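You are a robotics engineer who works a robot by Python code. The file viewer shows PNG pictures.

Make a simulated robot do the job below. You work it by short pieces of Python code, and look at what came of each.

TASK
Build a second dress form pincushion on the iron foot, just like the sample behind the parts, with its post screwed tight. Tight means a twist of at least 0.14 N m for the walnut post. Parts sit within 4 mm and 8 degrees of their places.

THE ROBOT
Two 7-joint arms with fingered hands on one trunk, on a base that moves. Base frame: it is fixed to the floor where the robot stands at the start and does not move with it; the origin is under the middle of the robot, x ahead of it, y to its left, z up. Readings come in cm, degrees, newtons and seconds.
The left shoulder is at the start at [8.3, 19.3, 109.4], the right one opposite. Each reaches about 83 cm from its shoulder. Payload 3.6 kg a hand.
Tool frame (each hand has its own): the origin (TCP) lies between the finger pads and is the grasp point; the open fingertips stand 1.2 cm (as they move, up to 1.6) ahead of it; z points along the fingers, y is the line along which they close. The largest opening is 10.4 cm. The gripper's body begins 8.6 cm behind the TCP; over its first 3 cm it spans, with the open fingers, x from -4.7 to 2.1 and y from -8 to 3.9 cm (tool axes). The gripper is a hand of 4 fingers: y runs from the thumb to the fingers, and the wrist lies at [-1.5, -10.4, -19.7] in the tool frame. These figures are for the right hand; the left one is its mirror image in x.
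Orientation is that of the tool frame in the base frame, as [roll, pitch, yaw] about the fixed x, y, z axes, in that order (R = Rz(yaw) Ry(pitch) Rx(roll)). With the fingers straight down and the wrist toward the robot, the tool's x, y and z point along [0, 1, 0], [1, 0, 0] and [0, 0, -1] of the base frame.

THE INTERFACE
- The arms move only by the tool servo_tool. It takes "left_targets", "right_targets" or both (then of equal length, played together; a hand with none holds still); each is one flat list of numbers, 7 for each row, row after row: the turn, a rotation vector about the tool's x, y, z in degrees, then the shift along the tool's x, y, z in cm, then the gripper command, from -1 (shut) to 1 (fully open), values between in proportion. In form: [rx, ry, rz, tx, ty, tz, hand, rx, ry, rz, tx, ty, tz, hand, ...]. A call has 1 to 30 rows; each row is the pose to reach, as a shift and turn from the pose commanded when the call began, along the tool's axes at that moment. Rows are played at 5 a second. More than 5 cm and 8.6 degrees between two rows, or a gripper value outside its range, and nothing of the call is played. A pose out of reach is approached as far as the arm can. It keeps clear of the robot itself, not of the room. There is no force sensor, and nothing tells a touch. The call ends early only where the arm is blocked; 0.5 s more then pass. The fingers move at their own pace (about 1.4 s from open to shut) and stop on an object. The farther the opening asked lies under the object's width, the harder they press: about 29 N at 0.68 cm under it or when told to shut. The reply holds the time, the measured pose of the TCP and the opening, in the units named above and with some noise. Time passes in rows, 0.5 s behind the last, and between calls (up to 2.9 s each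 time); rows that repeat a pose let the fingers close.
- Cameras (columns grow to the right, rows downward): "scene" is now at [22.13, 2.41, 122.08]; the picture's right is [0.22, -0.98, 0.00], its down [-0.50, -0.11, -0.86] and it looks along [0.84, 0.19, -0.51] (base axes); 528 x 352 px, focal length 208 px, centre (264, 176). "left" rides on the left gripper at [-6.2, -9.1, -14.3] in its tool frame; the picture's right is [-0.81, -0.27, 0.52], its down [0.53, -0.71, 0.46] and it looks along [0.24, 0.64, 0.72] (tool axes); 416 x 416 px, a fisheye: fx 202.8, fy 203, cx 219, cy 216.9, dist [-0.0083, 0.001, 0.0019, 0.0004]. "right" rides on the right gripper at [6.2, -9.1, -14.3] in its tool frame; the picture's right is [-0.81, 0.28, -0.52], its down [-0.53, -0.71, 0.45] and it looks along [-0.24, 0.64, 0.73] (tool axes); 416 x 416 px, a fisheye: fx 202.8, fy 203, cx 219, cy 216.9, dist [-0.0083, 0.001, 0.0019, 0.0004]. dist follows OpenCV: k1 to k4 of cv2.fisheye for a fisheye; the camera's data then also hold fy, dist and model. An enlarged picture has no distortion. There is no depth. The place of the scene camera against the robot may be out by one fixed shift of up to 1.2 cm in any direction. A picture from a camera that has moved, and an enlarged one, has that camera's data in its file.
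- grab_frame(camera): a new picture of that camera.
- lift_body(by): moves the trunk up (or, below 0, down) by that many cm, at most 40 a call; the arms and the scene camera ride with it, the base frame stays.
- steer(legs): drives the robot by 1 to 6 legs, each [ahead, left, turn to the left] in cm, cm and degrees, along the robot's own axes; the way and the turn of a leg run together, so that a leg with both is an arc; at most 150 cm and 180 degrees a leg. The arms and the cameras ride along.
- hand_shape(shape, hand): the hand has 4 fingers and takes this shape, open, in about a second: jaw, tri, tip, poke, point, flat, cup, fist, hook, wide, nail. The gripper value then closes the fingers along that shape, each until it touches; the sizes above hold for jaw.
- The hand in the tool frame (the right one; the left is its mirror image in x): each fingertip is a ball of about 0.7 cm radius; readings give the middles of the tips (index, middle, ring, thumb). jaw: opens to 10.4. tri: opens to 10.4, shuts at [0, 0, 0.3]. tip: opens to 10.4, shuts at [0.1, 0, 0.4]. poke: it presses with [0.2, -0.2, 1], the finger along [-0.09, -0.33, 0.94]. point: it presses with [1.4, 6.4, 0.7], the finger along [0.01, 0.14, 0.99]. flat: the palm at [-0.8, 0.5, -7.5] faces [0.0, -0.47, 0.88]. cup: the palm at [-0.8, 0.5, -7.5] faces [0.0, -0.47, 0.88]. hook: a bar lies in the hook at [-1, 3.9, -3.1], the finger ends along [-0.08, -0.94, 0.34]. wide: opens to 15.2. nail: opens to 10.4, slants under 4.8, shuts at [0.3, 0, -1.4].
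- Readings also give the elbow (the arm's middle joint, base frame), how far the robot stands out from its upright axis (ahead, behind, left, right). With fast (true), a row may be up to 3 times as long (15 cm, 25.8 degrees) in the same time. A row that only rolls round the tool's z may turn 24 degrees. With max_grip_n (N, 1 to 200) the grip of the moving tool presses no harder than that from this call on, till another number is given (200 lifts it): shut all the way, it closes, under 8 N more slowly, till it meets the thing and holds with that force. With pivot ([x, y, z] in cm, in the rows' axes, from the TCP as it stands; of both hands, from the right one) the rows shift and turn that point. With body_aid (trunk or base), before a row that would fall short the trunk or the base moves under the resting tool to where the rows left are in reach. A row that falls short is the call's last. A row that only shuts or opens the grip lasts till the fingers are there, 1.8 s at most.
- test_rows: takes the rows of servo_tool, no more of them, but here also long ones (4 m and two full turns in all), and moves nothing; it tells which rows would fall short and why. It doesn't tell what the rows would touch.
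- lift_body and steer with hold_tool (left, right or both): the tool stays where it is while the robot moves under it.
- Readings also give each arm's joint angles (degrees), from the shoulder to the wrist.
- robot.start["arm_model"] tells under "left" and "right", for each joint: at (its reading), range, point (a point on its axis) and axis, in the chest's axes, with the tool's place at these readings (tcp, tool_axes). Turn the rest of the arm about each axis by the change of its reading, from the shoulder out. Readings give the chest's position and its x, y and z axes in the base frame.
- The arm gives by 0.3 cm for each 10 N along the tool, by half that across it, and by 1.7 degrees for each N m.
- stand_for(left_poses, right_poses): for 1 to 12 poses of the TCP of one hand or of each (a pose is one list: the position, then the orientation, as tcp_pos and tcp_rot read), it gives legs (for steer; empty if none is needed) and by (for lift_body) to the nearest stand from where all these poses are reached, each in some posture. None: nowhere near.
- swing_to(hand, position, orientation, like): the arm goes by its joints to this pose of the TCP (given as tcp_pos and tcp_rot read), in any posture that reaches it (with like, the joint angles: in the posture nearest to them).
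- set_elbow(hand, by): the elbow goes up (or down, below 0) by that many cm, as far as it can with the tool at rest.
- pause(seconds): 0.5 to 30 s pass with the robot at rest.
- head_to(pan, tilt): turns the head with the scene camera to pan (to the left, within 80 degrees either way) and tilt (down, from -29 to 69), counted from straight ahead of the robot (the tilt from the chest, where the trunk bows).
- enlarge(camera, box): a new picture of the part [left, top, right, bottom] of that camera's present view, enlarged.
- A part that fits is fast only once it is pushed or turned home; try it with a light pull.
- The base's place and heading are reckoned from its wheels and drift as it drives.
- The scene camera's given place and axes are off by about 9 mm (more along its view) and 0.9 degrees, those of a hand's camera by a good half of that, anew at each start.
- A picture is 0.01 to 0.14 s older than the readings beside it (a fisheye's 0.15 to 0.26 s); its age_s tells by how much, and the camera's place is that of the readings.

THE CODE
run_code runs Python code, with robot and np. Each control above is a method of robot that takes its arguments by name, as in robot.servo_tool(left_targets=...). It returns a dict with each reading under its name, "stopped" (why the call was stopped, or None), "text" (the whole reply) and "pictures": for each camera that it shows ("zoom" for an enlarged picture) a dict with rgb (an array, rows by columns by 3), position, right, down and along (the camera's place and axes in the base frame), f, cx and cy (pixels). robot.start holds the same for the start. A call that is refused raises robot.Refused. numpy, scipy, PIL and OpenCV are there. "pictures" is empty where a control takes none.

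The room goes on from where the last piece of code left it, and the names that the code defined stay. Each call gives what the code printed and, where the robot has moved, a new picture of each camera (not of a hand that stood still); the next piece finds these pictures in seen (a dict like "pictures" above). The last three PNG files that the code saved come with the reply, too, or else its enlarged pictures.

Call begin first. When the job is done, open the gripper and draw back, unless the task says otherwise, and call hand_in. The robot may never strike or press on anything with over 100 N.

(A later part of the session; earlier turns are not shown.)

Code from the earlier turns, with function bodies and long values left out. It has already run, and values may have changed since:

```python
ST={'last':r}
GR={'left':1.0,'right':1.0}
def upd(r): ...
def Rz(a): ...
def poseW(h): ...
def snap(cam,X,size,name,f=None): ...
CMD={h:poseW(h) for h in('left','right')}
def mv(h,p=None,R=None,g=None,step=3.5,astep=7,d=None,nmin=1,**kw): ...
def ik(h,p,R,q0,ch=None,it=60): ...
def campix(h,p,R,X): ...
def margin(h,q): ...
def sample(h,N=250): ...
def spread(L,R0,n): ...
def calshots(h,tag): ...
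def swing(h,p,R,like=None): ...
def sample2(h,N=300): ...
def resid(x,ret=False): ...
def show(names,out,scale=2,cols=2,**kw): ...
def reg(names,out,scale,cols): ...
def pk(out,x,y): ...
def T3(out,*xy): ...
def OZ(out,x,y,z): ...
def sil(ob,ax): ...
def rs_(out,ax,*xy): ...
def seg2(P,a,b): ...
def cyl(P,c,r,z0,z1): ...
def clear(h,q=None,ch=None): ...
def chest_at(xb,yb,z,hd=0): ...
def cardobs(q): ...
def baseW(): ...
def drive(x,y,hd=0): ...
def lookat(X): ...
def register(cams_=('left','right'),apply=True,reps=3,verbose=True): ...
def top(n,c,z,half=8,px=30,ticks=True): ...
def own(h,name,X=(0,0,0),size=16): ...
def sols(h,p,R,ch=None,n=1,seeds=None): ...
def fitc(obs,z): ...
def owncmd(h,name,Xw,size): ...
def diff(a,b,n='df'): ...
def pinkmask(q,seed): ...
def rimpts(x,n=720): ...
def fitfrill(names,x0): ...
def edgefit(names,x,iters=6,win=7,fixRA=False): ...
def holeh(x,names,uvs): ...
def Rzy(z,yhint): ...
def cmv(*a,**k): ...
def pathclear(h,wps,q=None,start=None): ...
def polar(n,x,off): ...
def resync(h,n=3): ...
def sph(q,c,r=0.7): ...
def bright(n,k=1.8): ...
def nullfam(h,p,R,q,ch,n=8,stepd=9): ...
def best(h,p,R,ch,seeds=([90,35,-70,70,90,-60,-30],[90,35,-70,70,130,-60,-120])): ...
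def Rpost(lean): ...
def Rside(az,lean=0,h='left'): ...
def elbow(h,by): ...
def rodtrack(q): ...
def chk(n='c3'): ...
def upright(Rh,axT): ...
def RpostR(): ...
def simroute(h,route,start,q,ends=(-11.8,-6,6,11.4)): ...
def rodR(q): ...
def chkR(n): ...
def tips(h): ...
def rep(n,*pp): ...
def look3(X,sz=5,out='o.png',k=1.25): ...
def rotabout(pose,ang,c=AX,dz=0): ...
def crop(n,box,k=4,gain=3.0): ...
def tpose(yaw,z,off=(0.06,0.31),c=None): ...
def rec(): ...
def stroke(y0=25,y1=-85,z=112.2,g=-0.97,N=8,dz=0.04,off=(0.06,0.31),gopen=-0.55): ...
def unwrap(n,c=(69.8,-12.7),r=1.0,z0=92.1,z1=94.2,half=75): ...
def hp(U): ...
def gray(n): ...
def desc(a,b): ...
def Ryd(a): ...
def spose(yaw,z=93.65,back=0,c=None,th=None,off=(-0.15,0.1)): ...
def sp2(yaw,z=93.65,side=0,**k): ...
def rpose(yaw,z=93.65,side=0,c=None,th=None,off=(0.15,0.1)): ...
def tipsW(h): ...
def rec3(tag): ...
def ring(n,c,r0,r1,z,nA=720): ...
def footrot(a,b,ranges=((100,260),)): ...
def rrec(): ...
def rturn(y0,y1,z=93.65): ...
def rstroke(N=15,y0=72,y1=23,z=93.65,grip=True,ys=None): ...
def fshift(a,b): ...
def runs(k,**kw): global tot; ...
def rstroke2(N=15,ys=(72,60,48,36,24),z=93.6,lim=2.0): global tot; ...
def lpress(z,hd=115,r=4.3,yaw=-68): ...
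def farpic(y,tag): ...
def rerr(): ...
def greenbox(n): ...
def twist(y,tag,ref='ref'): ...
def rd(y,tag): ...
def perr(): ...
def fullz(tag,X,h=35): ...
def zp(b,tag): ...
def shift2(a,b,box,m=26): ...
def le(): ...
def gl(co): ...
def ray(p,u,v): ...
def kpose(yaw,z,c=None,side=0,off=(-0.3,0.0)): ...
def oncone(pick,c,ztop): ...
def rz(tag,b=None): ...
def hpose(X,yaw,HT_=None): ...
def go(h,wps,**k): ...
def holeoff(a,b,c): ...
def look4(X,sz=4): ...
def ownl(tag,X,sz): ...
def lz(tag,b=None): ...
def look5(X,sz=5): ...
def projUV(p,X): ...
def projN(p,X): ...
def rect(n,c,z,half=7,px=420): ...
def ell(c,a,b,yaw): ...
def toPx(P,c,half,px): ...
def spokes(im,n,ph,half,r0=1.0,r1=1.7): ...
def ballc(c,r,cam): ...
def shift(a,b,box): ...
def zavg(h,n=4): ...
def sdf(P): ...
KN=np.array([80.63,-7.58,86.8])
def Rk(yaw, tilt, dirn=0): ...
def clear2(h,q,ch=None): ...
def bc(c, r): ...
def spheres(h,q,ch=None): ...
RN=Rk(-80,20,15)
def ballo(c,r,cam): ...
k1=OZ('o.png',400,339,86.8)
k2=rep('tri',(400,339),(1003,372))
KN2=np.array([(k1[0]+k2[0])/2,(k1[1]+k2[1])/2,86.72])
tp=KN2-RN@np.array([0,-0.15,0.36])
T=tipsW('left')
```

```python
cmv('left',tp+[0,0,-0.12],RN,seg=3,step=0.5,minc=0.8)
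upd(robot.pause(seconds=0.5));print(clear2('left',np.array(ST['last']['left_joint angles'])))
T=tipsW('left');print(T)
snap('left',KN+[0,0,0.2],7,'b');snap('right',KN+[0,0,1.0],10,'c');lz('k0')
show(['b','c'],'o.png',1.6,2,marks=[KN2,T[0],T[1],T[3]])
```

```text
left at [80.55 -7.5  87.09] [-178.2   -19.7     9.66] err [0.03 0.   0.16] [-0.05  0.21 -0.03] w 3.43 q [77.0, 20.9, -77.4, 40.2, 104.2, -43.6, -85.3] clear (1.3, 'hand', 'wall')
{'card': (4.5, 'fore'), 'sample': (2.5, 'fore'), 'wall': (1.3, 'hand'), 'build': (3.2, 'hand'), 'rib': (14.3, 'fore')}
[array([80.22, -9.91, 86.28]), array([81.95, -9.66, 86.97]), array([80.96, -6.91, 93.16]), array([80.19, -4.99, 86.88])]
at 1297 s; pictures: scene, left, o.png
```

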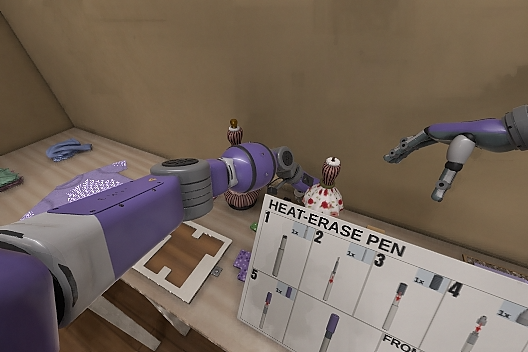

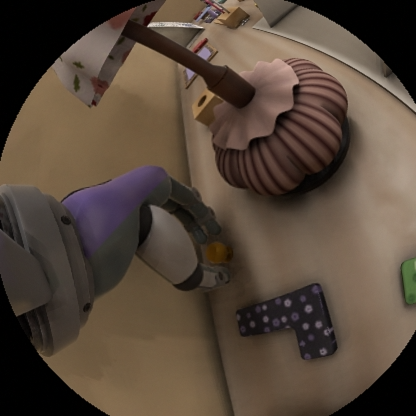

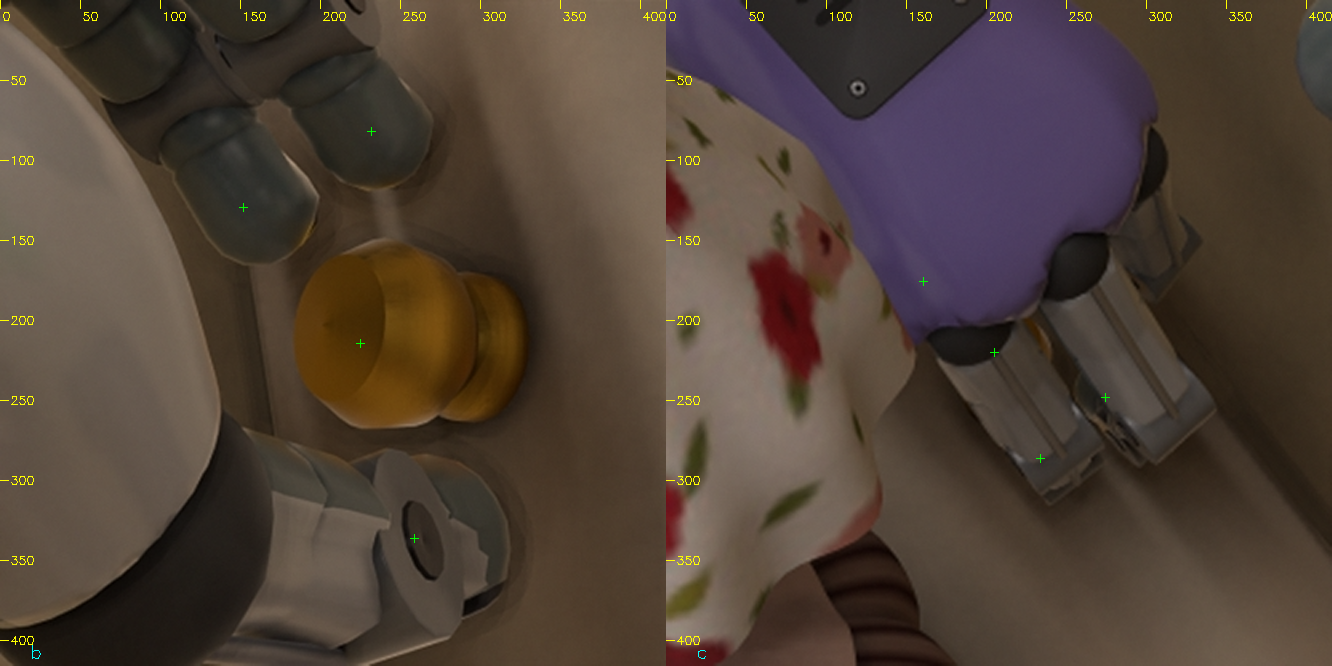

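```python
mv('left',d=(-0.08,0.03,0),quiet=True)
mv('left',g=-1,nmin=10,max_grip_n=4)
upd(robot.pause(seconds=0.6));tips('left')
T=tipsW('left')
snap('left',KN+[0,0,0.2],7,'b');lz('k1')
show(['b','k0','k1'],'o.png',1.5,3)
```

```text
left at [80.5  -7.34 87.15] [-178.2   -19.7     9.66] err [0.05 0.13 0.22] [-0.05  0.21 -0.03] w 1.31 q [77.0, 21.2, -77.5, 40.7, 104.1, -43.5, -85.0]
left tips [[-0.92, 1.36, 0.42], [0.84, 1.27, 0.41], [0.02, -1.62, 0.28]] w 1.31 circ [-0.11 -0.02] 1.6
at 1301 s; pictures: scene, left, o.png
```

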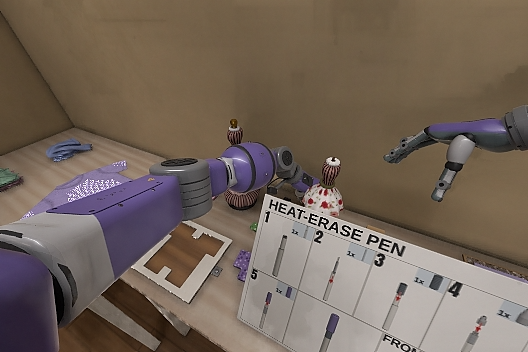

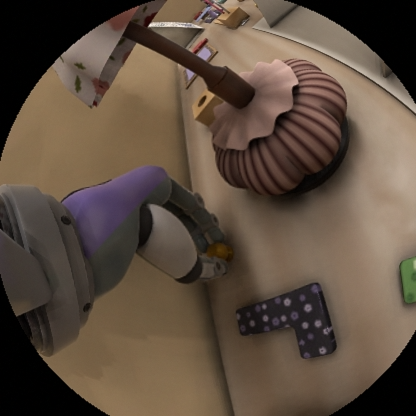

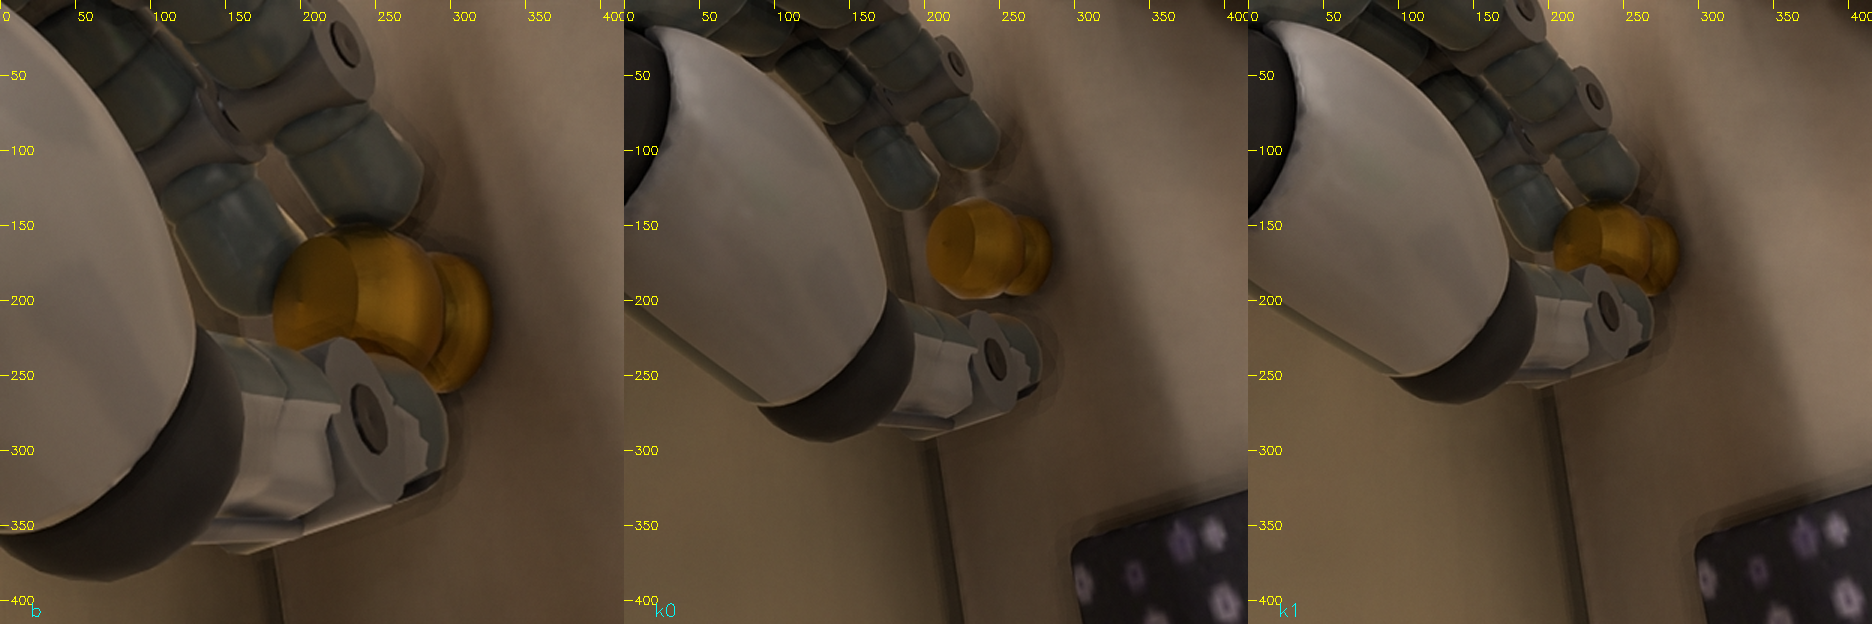

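```python
mv('left',d=(-0.1,0,0.7),step=0.35)
upd(robot.pause(seconds=0.6));tips('left');lz('k2')
p0=CMD['left'][0].copy();bx=(205,135,290,176)
print(shift('k1','k2',bx))
for k in range(3):
    for d in ((-1.0,0.5,0.4),(0,0,0),(-1.0,0.5,0.4),(0,0,0)):
        mv('left',p0+d,step=2.0,quiet=True)
    upd(robot.pause(seconds=2.5));tips('left');lz('k%d'%(3+k))
    s=shift('k2','k%d'%(3+k),bx);print(s)
    if abs(s[0])+abs(s[1])>3: break
show(['k1','k2','k%d'%(3+k)],'o.png',1.5,3)
```

```text
left at [80.4  -7.53 87.84] [-178.2   -19.7     9.66] err [ 0.05 -0.06  0.21] [-0.05  0.21 -0.03] w 1.4 q [77.5, 22.5, -78.0, 43.3, 103.1, -43.4, -82.8]
left tips [[-0.92, 1.36, 0.42], [0.94, 1.23, 0.48], [0.02, -1.62, 0.28]] w 1.37 circ [-0.08 -0.01] 1.61
(1.0, -0.25, 0.695)
left tips [[-0.87, 1.37, 0.46], [0.88, 1.23, 0.47], [-0.03, -1.59, 0.29]] w 1.33 circ [-0.1  -0.01] 1.58
(0.5, 0.5, 0.939)
left tips [[-0.87, 1.37, 0.46], [0.88, 1.23, 0.47], [-0.01, -1.62, 0.27]] w 1.34 circ [-0.1  -0.03] 1.6
(1.25, 0.0, 0.936)
left tips [[-0.87, 1.37, 0.46], [0.79, 1.06, 0.45], [-0.01, -1.62, 0.27]] w 1.39 circ [-0.28 -0.08] 1.56
(1.5, 0.25, 0.928)
at 1317 s; pictures: scene, left, o.png
```

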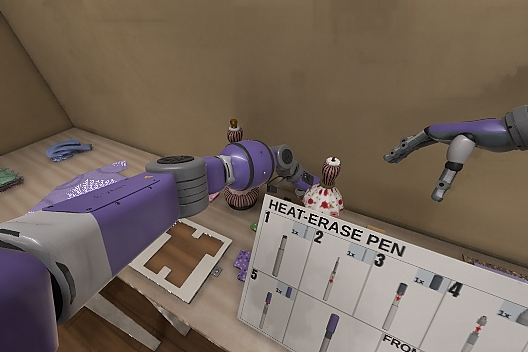

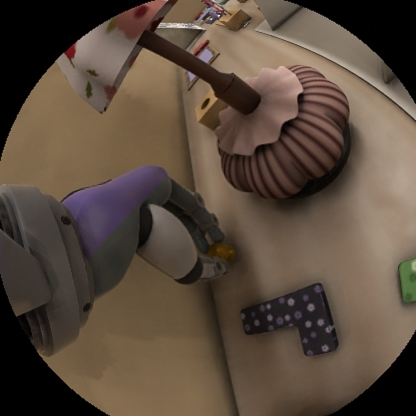

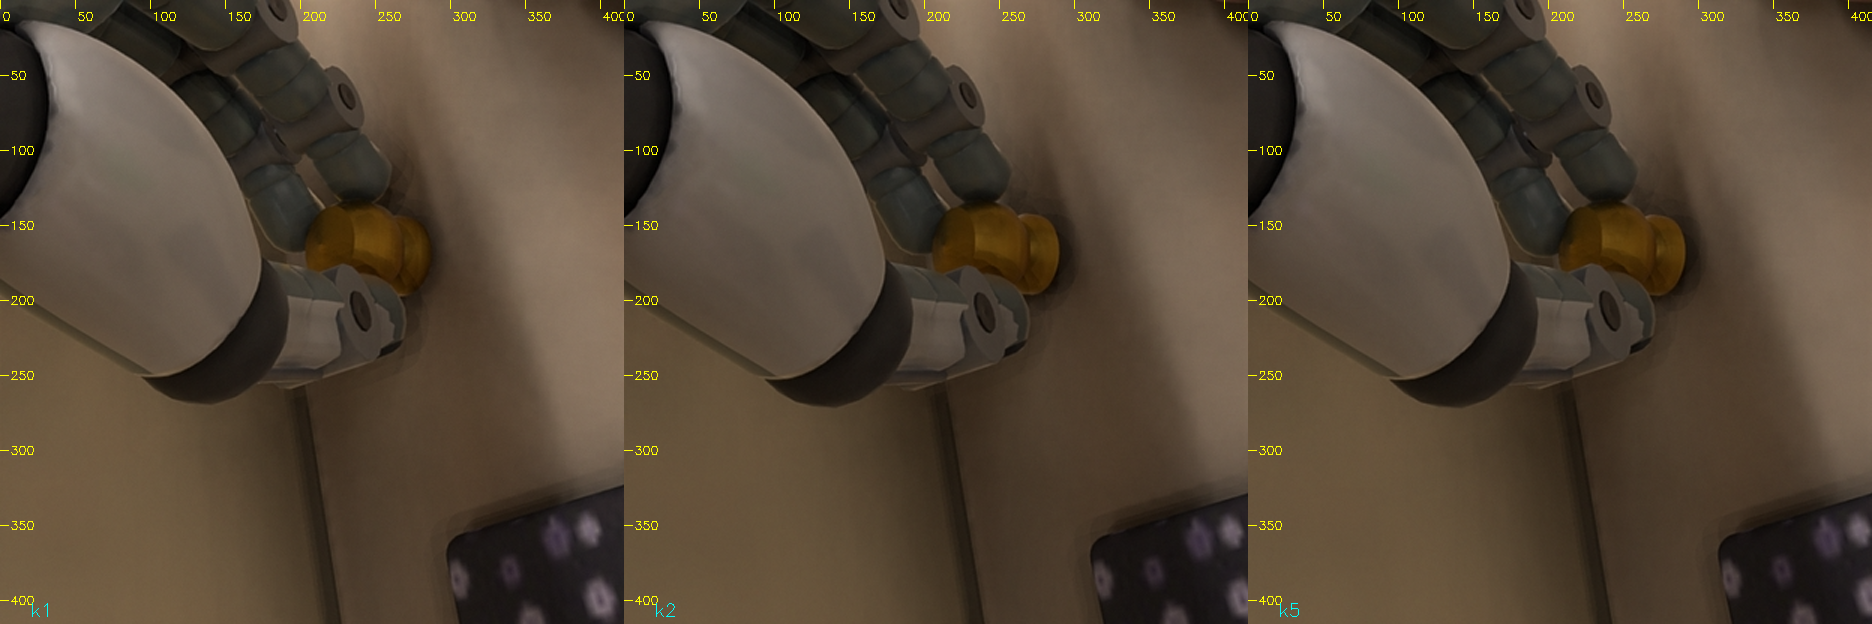

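```python
mv('left',tp+[-0.1,0.03,-0.1],step=0.25)
upd(robot.pause(seconds=0.8));lz('k6');tips('left')
mv('left',g=-0.35,nmin=6)
upd(robot.pause(seconds=1.0));lz('k7')
mv('left',d=(-0.2,0.1,3.6),step=0.8)
upd(robot.pause(seconds=0.5))
snap('left',KN+[0,0,-0.3],5,'b');snap('right',KN,6,'c')
show(['k6','k7','b','c'],'o.png',1.5,2)
```

```text
left at [80.58 -7.32 87.17] [-178.3   -19.9     9.76] err [0.16 0.15 0.22] [-0.11  0.    0.04] w 1.39 q [77.1, 21.2, -77.5, 40.7, 104.1, -43.6, -85.0]
left tips [[-0.87, 1.37, 0.46], [0.87, 1.13, 0.36], [0.04, -1.55, 0.31]] w 1.34 circ [-0.17 -0.02] 1.55
left at [80.53 -7.41 87.04] [-178.2   -19.8     9.66] err [0.1  0.06 0.09] [-0.04  0.12 -0.03] w 3.34 q [77.0, 21.2, -77.6, 40.7, 104.1, -43.5, -84.9]
left at [80.34 -7.25 90.67] [-178.2   -19.8     9.66] err [0.11 0.12 0.12] [-0.04  0.12 -0.03] w 3.34 q [80.9, 26.1, -81.2, 50.1, 102.9, -43.8, -77.0]
at 1324 s; pictures: scene, left, o.png
```

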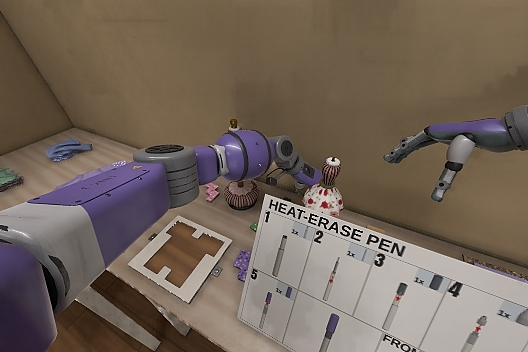

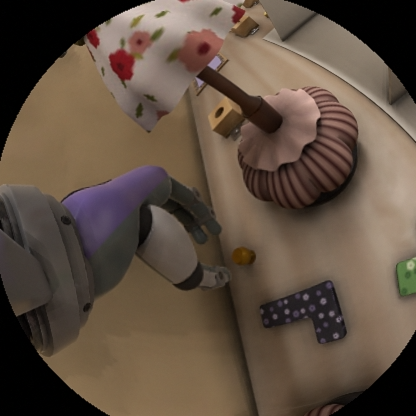

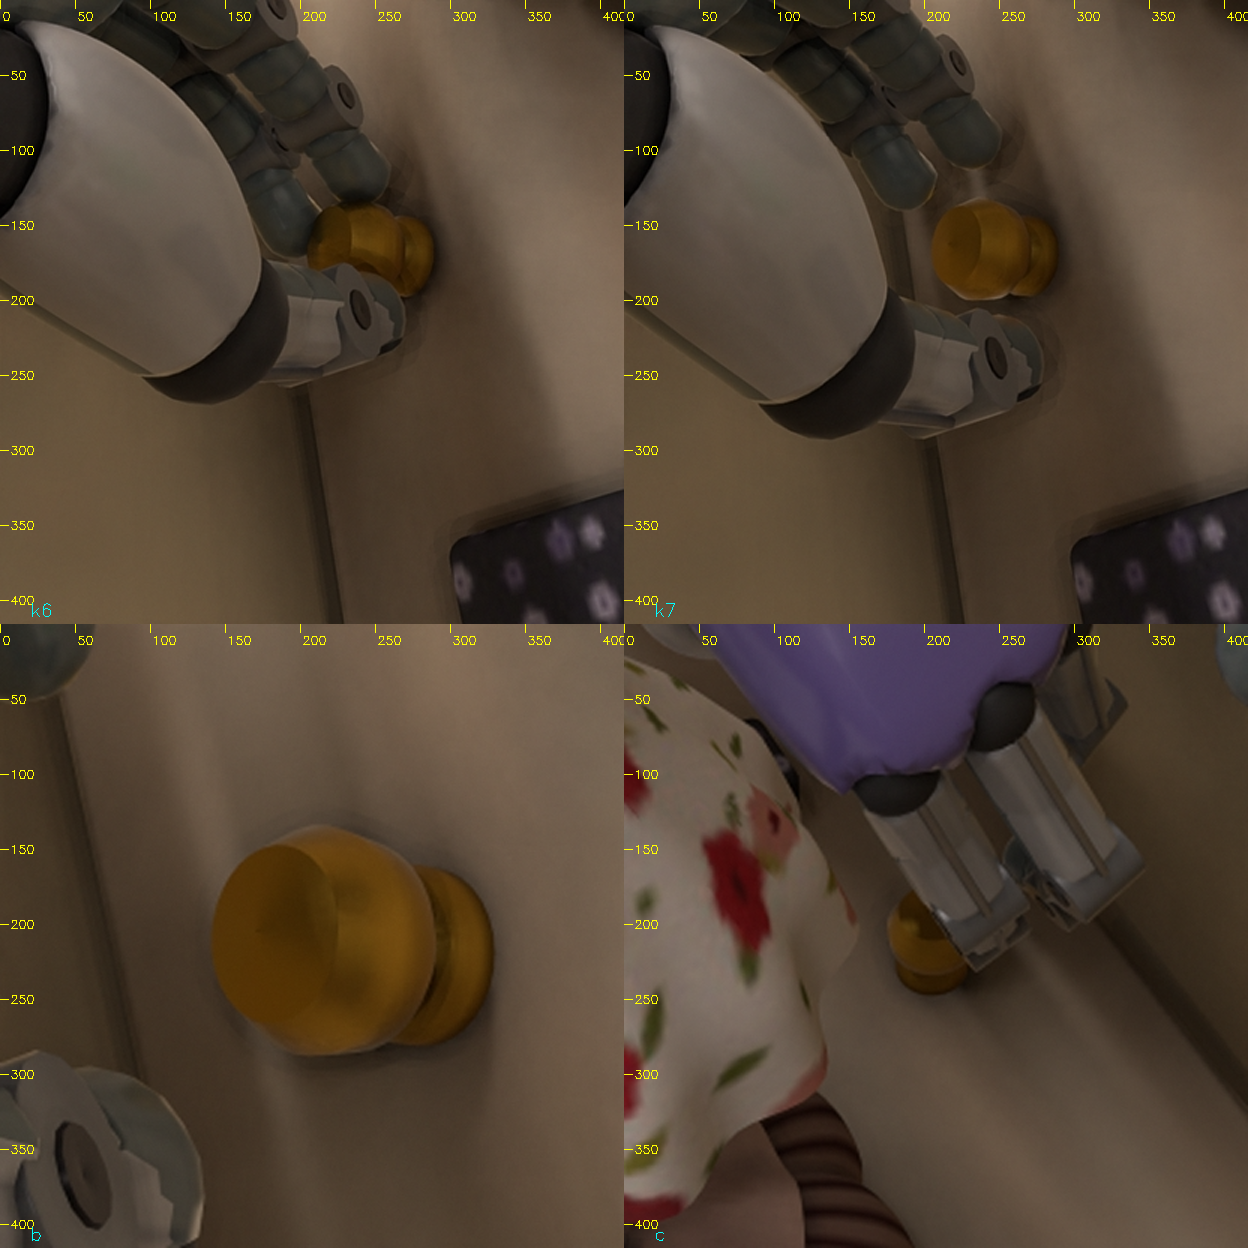

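```python
k3=OZ('o.png',325,940,86.8);print('knob by left cam',k3)
cmv('left',(79.0,-5.8,95.5),RN,seg=3,step=1.5,minc=1.4)
upd(robot.hand_shape(shape='tip',hand='left'));GR['left']=1
mv('left',g=-0.35,nmin=5);upd(robot.pause(seconds=0.5));print(ST['last']['left_fingertips'])
cmv('left',(80.1,-7.3,90.2),RN,seg=3,step=1.2,minc=1.0)
upd(robot.pause(seconds=0.5))
T=tipsW('left');print(T)
snap('left',KN+[0,0,1.2],9,'b');snap('right',KN+[0,0,1.5],9,'c')
show(['b','c'],'o.png',1.6,2,marks=[KN2,T[0],T[3]])
```

```text
knob by left cam [80.12 -7.16 86.8 ]
left at [79.16 -5.77 95.73] [-178.2   -19.9     9.76] err [0.16 0.03 0.23] [-0.02  0.02  0.07] w 3.34 q [84.8, 33.8, -81.6, 62.9, 99.5, -46.4, -68.1] clear (1.9, 'hand', 'build')
left at [79.16 -5.78 95.69] [-178.2   -19.8     9.66] err [0.16 0.02 0.19] [-0.04  0.12 -0.03] w 3.31 q [84.8, 33.7, -81.6, 62.8, 99.6, -46.4, -68.2]
[[0.03, 2.32, 0.45], [0.92, -0.45, -4.73], [2.5, -0.71, -5.46], [-0.06, -2.54, 0.32]]
left at [80.2  -7.35 90.39] [-178.1   -19.8     9.56] err [ 0.1  -0.05  0.19] [ 0.06  0.13 -0.09] w 3.28 q [80.3, 26.1, -80.6, 50.3, 102.4, -43.8, -77.0] clear (1.8, 'hand', 'wall')
[array([80.77, -9.55, 89.91]), array([79.4 , -7.13, 95.16]), array([80.58, -6.69, 96.39]), array([79.78, -4.8 , 90.14])]
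at 1332 s; pictures: scene, left, o.png
```

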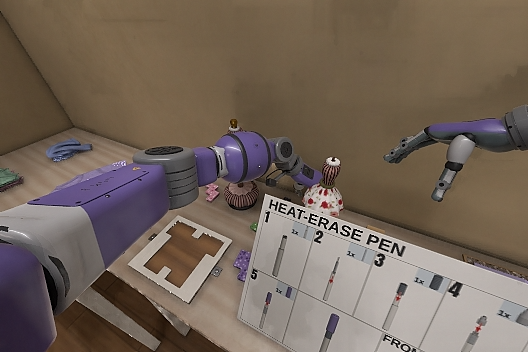

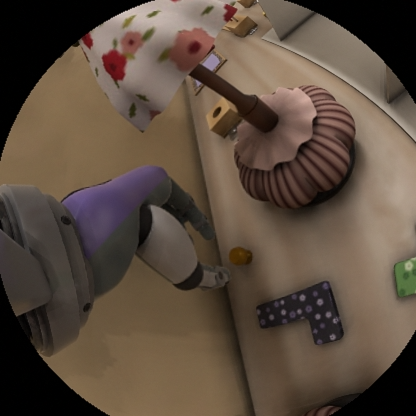

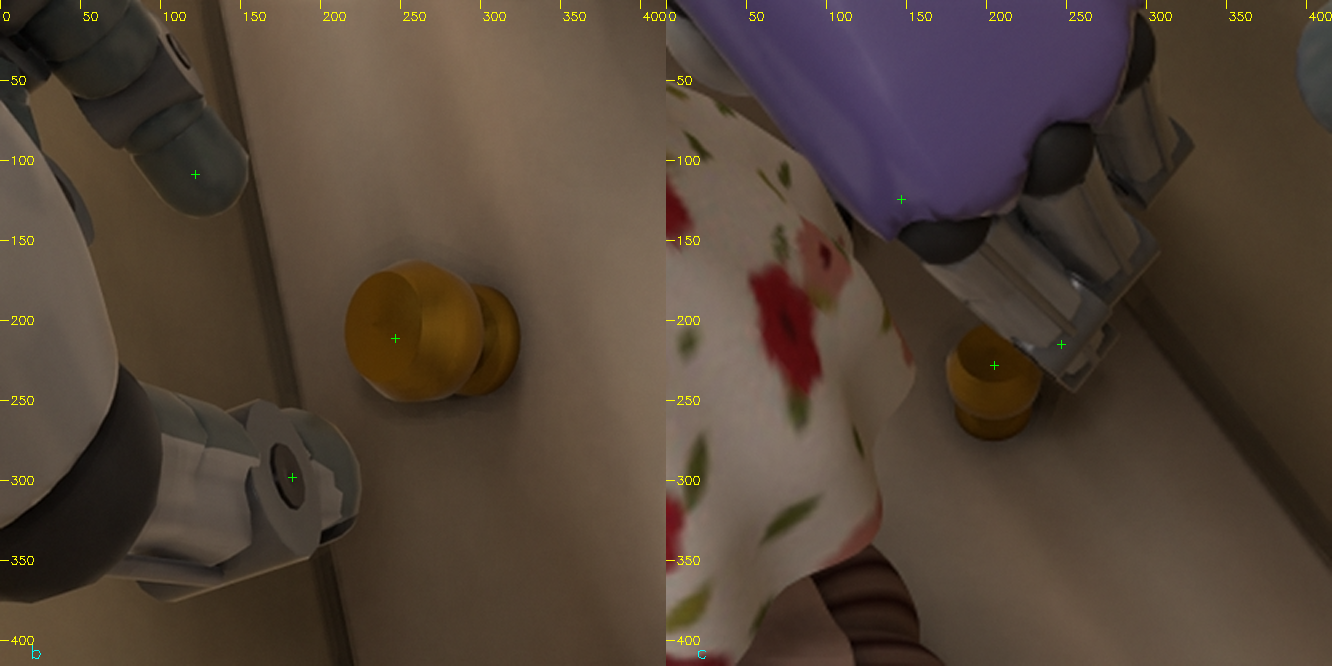

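```python
print(rep('tri',(412,339),(993,375)))
KN3=np.array([80.33,-7.33,85.95])
tp=KN3-RN@np.array([0,-0.1,0.4]);print(tp)
cmv('left',tp+[-0.08,-0.05,2.0],RN,seg=3,step=0.7,minc=0.8)
cmv('left',tp+[-0.08,-0.05,0.7],RN,seg=3,step=0.5,minc=0.8)
upd(robot.pause(seconds=0.5))
T=tipsW('left');print(T)
snap('left',KN3+[0,0,0.8],7,'b');snap('right',KN3+[0,0,1.5],8,'c')
show(['b','c'],'o.png',1.6,2,marks=[KN3+[0,0,0.85],T[0],T[3]])
```

```text
tri [80.6  -7.33 86.38] [0. 0.]
[80.6  -7.33 86.38]
[80.22 -7.46 86.32]
left at [80.21 -7.4  88.45] [-178.2   -19.7     9.76] err [0.07 0.12 0.13] [-0.05  0.21  0.07] w 3.28 q [78.3, 23.9, -79.3, 46.1, 103.0, -43.2, -80.5] clear (1.7, 'hand', 'wall')
left at [80.15 -7.4  87.13] [-178.1   -19.8     9.66] err [0.01 0.11 0.11] [0.06 0.13 0.01] w 3.28 q [77.0, 22.2, -78.2, 42.8, 103.7, -43.0, -83.5] clear (1.7, 'hand', 'wall')
[array([80.75, -9.64, 86.68]), array([79.38, -7.24, 91.94]), array([80.56, -6.8 , 93.17]), array([79.76, -4.88, 86.93])]
at 1335 s; pictures: scene, left, o.png
```

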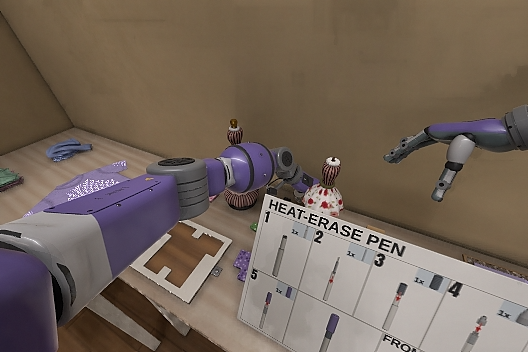

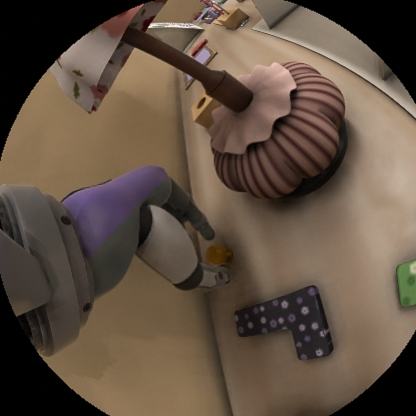

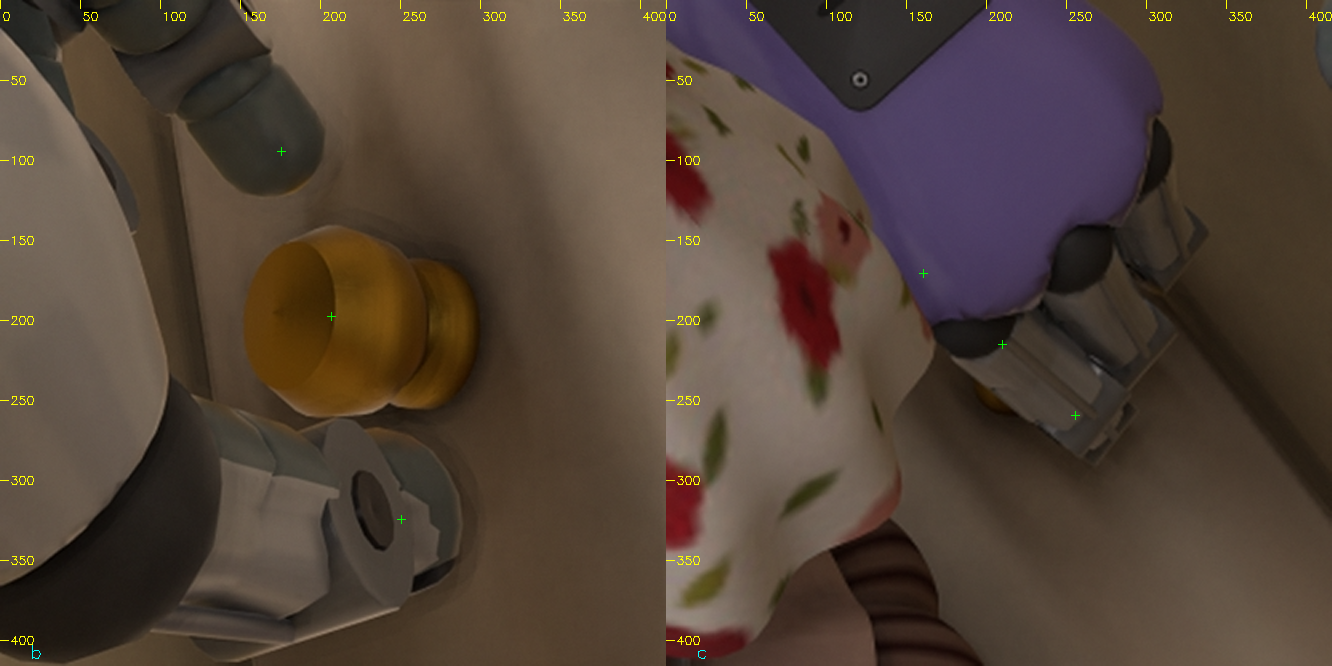

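```python
p0=CMD['left'][0].copy()
for z in (86.4,86.2,86.05,85.9):
    mv('left',(p0[0],p0[1],z),step=0.3,quiet=True);upd(robot.pause(seconds=0.5))
    pz=zavg('left');T=tipsW('left');print(z,pz,round(pz[2]-z,2),T[0][2],T[3][2])
    if pz[2]-z>0.33:break
snap('left',KN3+[0,0,0.3],7,'b');lz('k8')
show(['b','k8'],'o.png',1.6,2,marks=[KN3,T[0],T[3]])
```

```text
86.4 [80.27 -7.32 86.54] 0.14 86.0546260063494 86.29799488585107
86.2 [80.26 -7.5  86.35] 0.15 85.86805241773138 86.1037660223308
86.05 [80.26 -7.5  86.31] 0.26 85.83255198994839 86.05967029640009
85.9 [80.26 -7.5  86.36] 0.46 85.87299262229388 86.10543943560151
at 1339 s; pictures: scene, left, o.png
```

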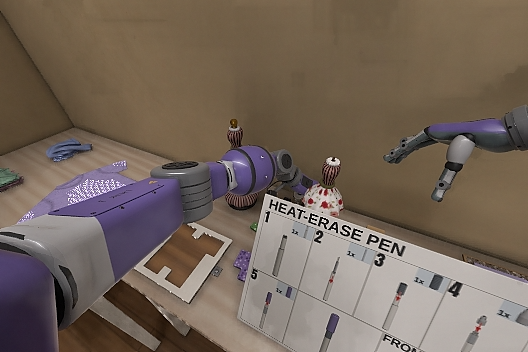

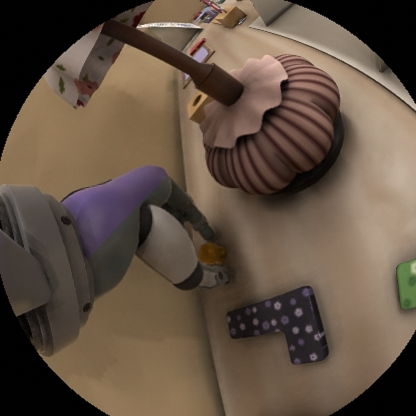

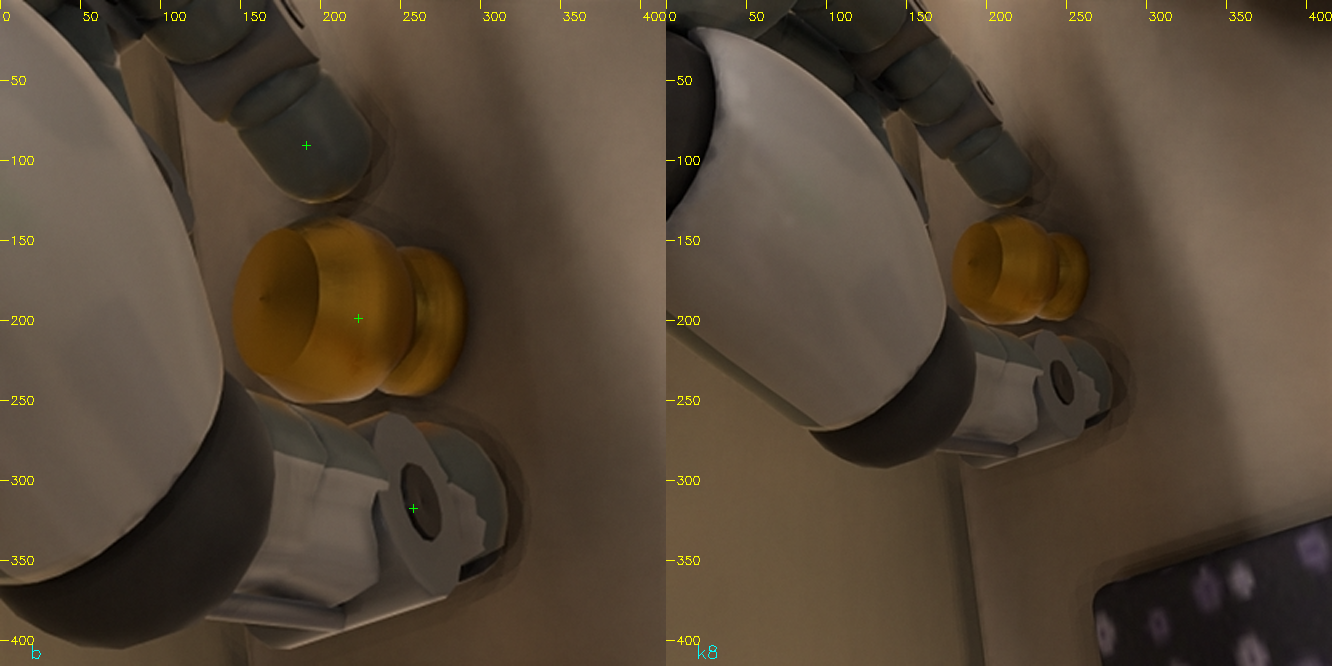

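```python
mv('left',(p0[0],p0[1],86.27),step=0.3,quiet=True)
mv('left',g=-1,nmin=10,max_grip_n=5)
upd(robot.pause(seconds=0.6));print(ST['last']['left_fingertips'],ST['last']['left_gripper_width']);lz('k9')
mv('left',d=(-0.1,0,0.7),step=0.35)
upd(robot.pause(seconds=0.6));print(ST['last']['left_fingertips'],ST['last']['left_gripper_width']);lz('k10')
show(['k8','k9','k10'],'o.png',1.5,3)
```

```text
left at [80.19 -7.36 86.37] [-178.2   -19.8     9.76] err [0.05 0.16 0.1 ] [-0.04  0.12  0.07] w 0.96 q [76.2, 21.1, -77.3, 40.6, 103.9, -43.0, -85.3]
[[0.02, 1.29, 0.45], [0.81, -0.18, -5.69], [2.47, -0.44, -6.42], [-0.01, -1.66, 0.36]] 0.96
left at [80.09 -7.43 87.09] [-178.2   -19.8     9.76] err [0.05 0.08 0.12] [-0.04  0.12  0.07] w 0.96 q [76.7, 22.4, -77.8, 43.4, 103.0, -42.9, -83.1]
[[0.02, 1.29, 0.45], [0.81, -0.18, -5.69], [2.47, -0.44, -6.42], [-0.01, -1.66, 0.36]] 0.96
at 1345 s; pictures: scene, left, o.png
```

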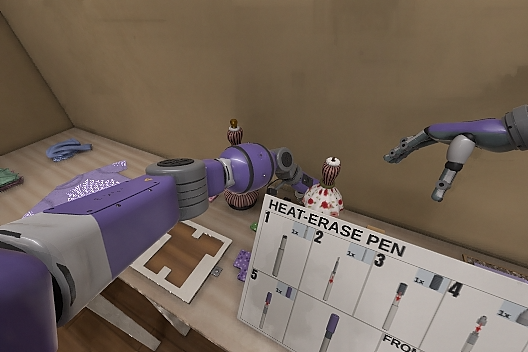

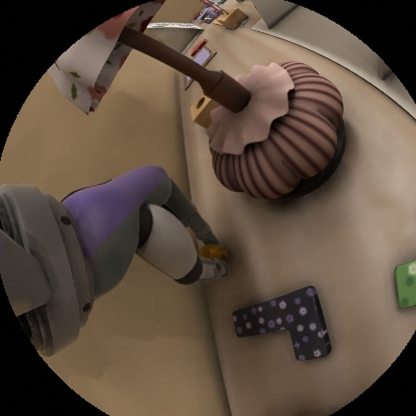

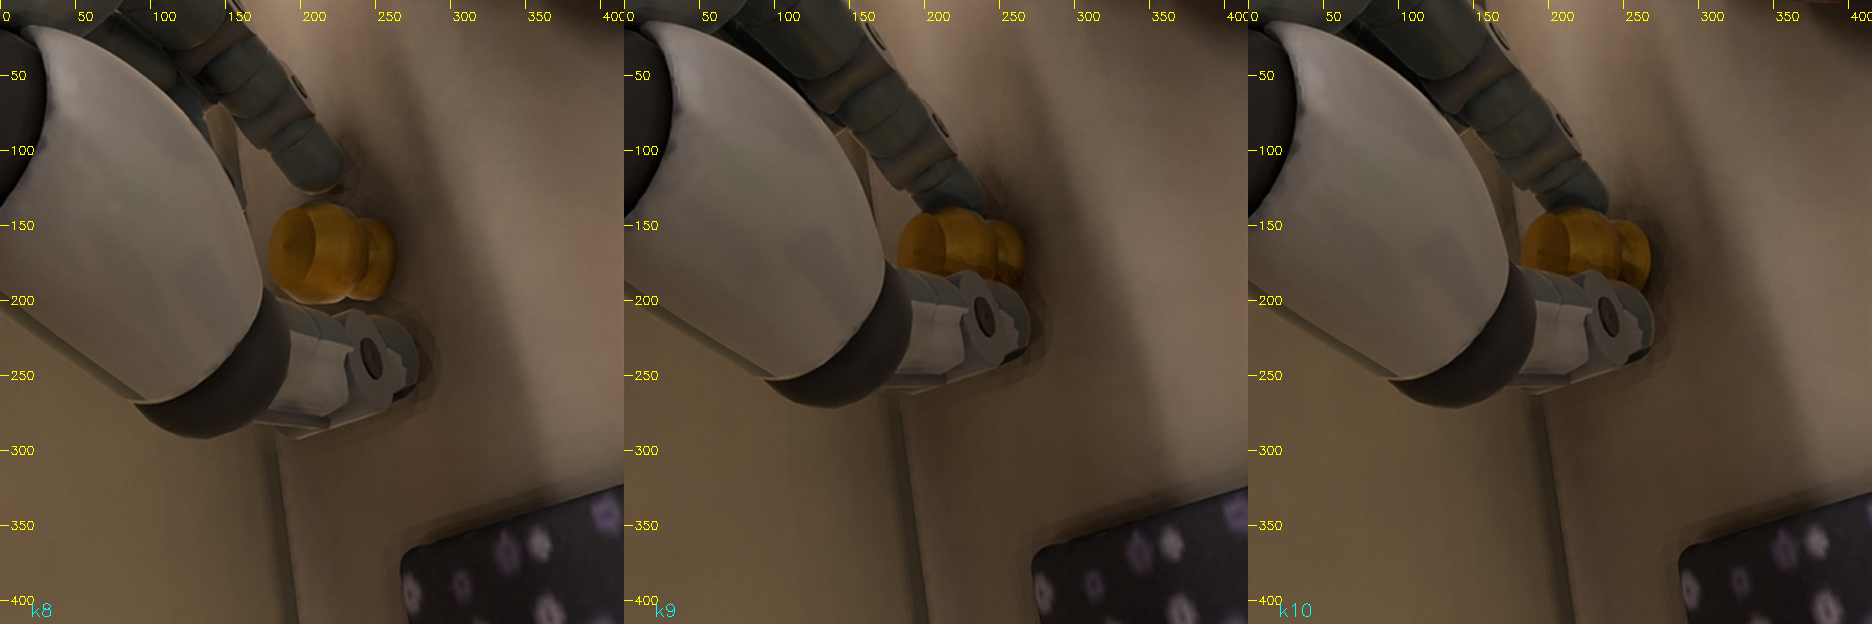

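```python
p0=CMD['left'][0].copy();bx=(180,137,272,178)
print(shift('k9','k10',bx))
for k in range(3):
    for d in ((-1.0,0.5,0.4),(0,0,0),(-1.0,0.5,0.4),(0,0,0)):
        mv('left',p0+d,step=2.0,quiet=True)
    upd(robot.pause(seconds=2.5));print(ST['last']['left_fingertips'],ST['last']['left_gripper_width']);lz('k%d'%(11+k))
    s=shift('k10','k%d'%(11+k),bx);print(s)
    if abs(s[0])+abs(s[1])>3: break
show(['k9','k10','k%d'%(11+k)],'o.png',1.5,3)
```

```text
(0.5, 0.0, 0.861)
[[0.02, 1.29, 0.45], [0.81, -0.18, -5.69], [2.47, -0.44, -6.42], [-0.01, -1.66, 0.36]] 1.15
(-1.0, -1.0, 0.958)
[[-0.17, 1.23, 0.41], [0.81, -0.18, -5.69], [2.47, -0.44, -6.42], [-0.13, -1.76, 0.38]] 1.1
(1.0, 0.5, 0.953)
[[-0.17, 1.23, 0.41], [0.81, -0.18, -5.69], [2.47, -0.44, -6.42], [-0.14, -1.63, 0.35]] 1.23
(0.25, -1.75, 0.963)
at 1361 s; pictures: scene, o.png
```

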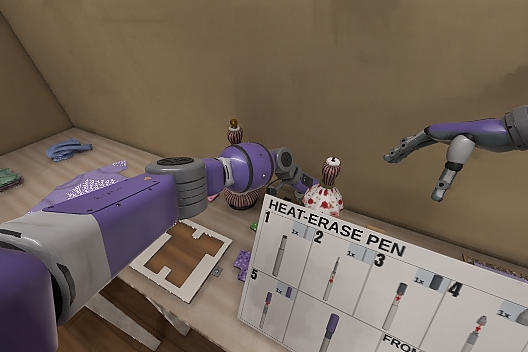

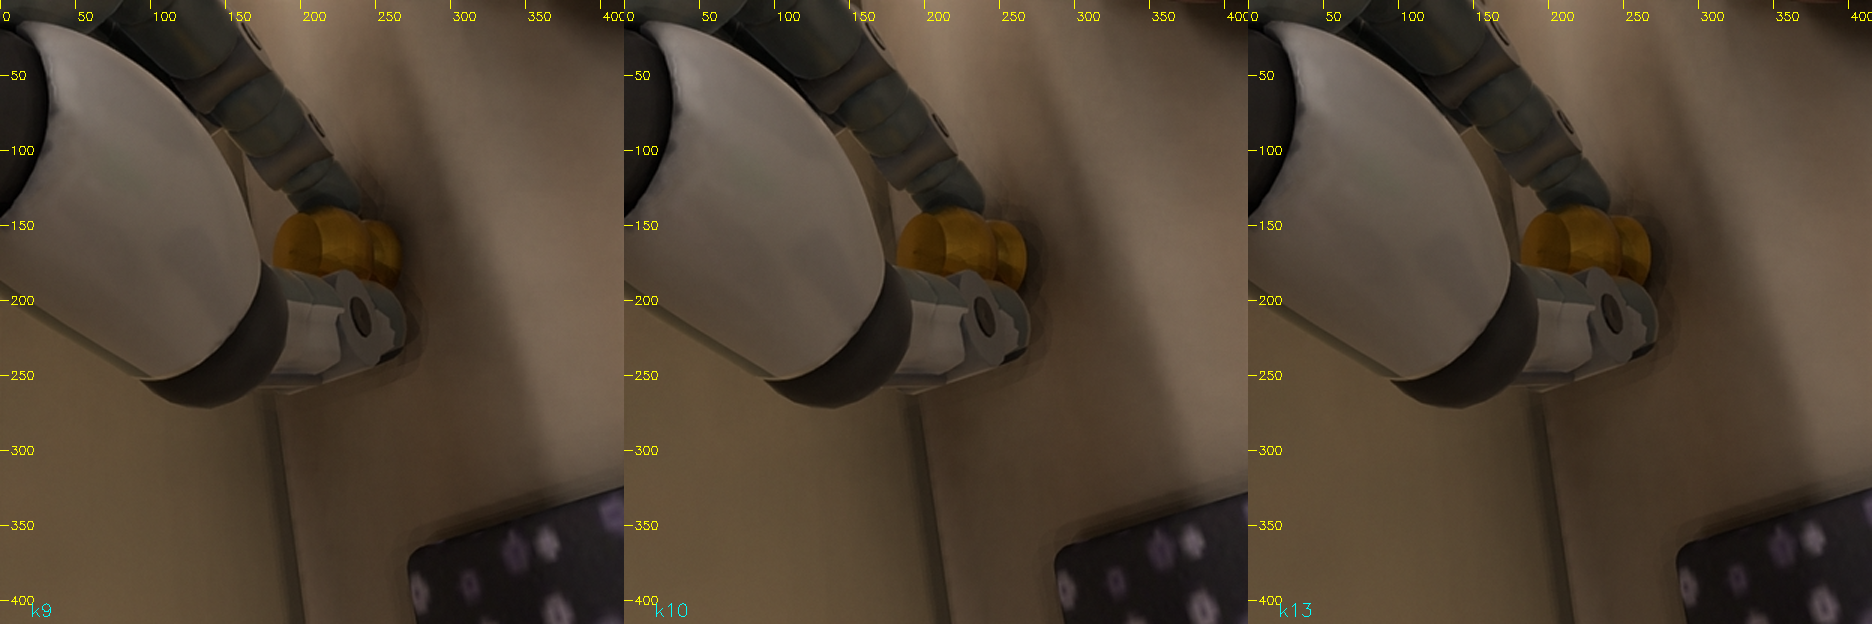

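```python
for k in range(3):
    for d in ((-1.0,0.5,0.2),(0,0,-0.2),(-1.0,0.5,0.2),(0,0,-0.2)):
        mv('left',p0+d,step=2.0,quiet=True)
    upd(robot.pause(seconds=2.0));f=ST['last']['left_fingertips'];print(f[0],f[3],ST['last']['left_gripper_width']);lz('k%d'%(14+k))
    s=shift('k10','k%d'%(14+k),bx);print(s)
    if abs(s[0])>2.5 or f[0][0]<-0.35: break
snap('left',poseW('left')[0],6,'b')
show(['k10','k%d'%(14+k),'b'],'o.png',1.5,3)
```

```text
[-0.08, 1.33, 0.49] [0.02, -1.59, 0.34] 1.02
(-1.25, -2.75, 0.953)
[-0.08, 1.33, 0.49] [0.02, -1.59, 0.34] 1.02
(-1.5, -2.75, 0.947)
[-0.08, 1.33, 0.49] [-0.17, -1.6, 0.34] 1.16
(-1.5, -4.5, 0.937)
at 1375 s; pictures: scene, o.png
```

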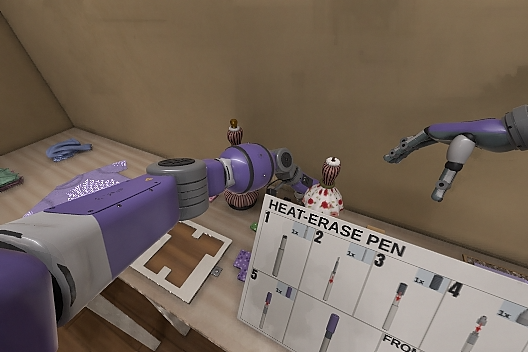

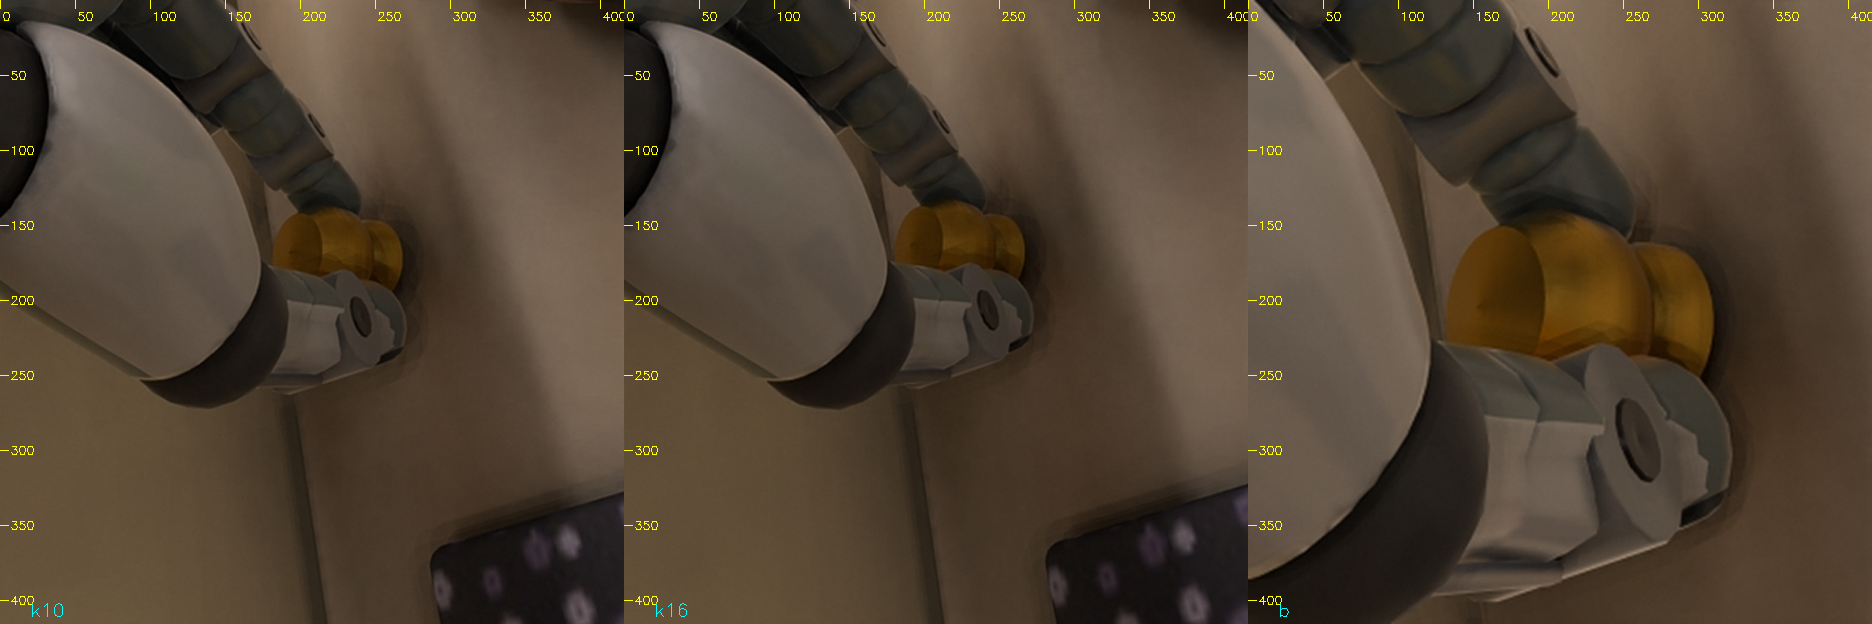

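```python
for w in ((79.9,-7.3,90),(79.8,-6.6,93),(79.3,-5.3,98),(79.0,-4.7,102),(78.5,-3.5,107)):
    cmv('left',w,RN,seg=6,step=2.0,minc=1.2)
RN2=Rz(25)@RN
offK=np.array([0.1,-0.1,0.4])
tgt=np.array([69.33,-13.4,117.0])-RN2@offK
go('left',[(np.array([76,-4.5,117.5]),RN),(tgt,RN2)],step=2.5)
lookat([69,-13,110])
lz('k20');print(shift('k10','k20',bx),ST['last']['left_fingertips'])
X=np.array([69.35,-13.4,116.2])
look5(X,7)
```

```text
left at [80.1  -7.19 90.07] [-178.1   -19.9     9.56] err [0.2  0.11 0.07] [ 0.07  0.03 -0.09] w 1.15 q [80.4, 26.3, -82.1, 50.3, 103.6, -42.9, -77.4] clear (1.9, 'hand', 'wall')
left at [79.91 -6.51 93.07] [-178.1   -19.9     9.56] err [0.11 0.09 0.07] [ 0.07  0.03 -0.09] w 1.14 q [83.0, 29.6, -82.0, 55.8, 101.9, -44.8, -73.0] clear (1.9, 'hand', 'wall')
left at [79.29 -5.13 98.21] [-178.1   -19.9     9.56] err [-0.01  0.17  0.21] [ 0.07  0.03 -0.09] w 1.17 q [88.1, 35.1, -83.4, 64.0, 101.8, -47.7, -67.6] clear (2.6, 'hand', 'wall')
left at [ 79.14  -4.46 101.99] [-178.2   -19.7     9.76] err [ 0.14  0.24 -0.01] [-0.05  0.21  0.07] w 1.17 q [91.4, 37.3, -82.1, 67.2, 101.2, -51.6, -64.6] clear (2.8, 'hand', 'wall')
left at [ 78.54  -3.28 107.09] [-178.2   -19.7     9.76] err [0.04 0.22 0.09] [-0.05  0.21  0.07] w 1.17 q [96.8, 40.5, -82.0, 70.8, 102.7, -56.1, -62.2] clear (3.3, 'hand', 'wall')
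left at [ 76.11  -4.33 117.65] [-178.3   -19.9     9.76] err [0.11 0.17 0.15] [-0.11  0.    0.04] w 1.17 q [107.4, 42.7, -80.2, 77.9, 103.5, -65.1, -52.7] clear (5.8, 'hand', 'wall')
left at [ 69.3  -13.51 117.42] [-178.3   -20.     34.86] err [0.09 0.11 0.08] [-0.05 -0.13  0.14] w 1.17 q [114.4, 39.0, -89.7, 105.0, 74.7, -63.5, 10.0] clear (5.2, 'hand', 'build')
(-2.75, -3.75, 0.318) [[0.0, 1.25, 0.53], [0.81, -0.18, -5.69], [2.47, -0.44, -6.42], [-0.03, -1.65, 0.36]]
at 1386 s; pictures: scene, left, o.png
```

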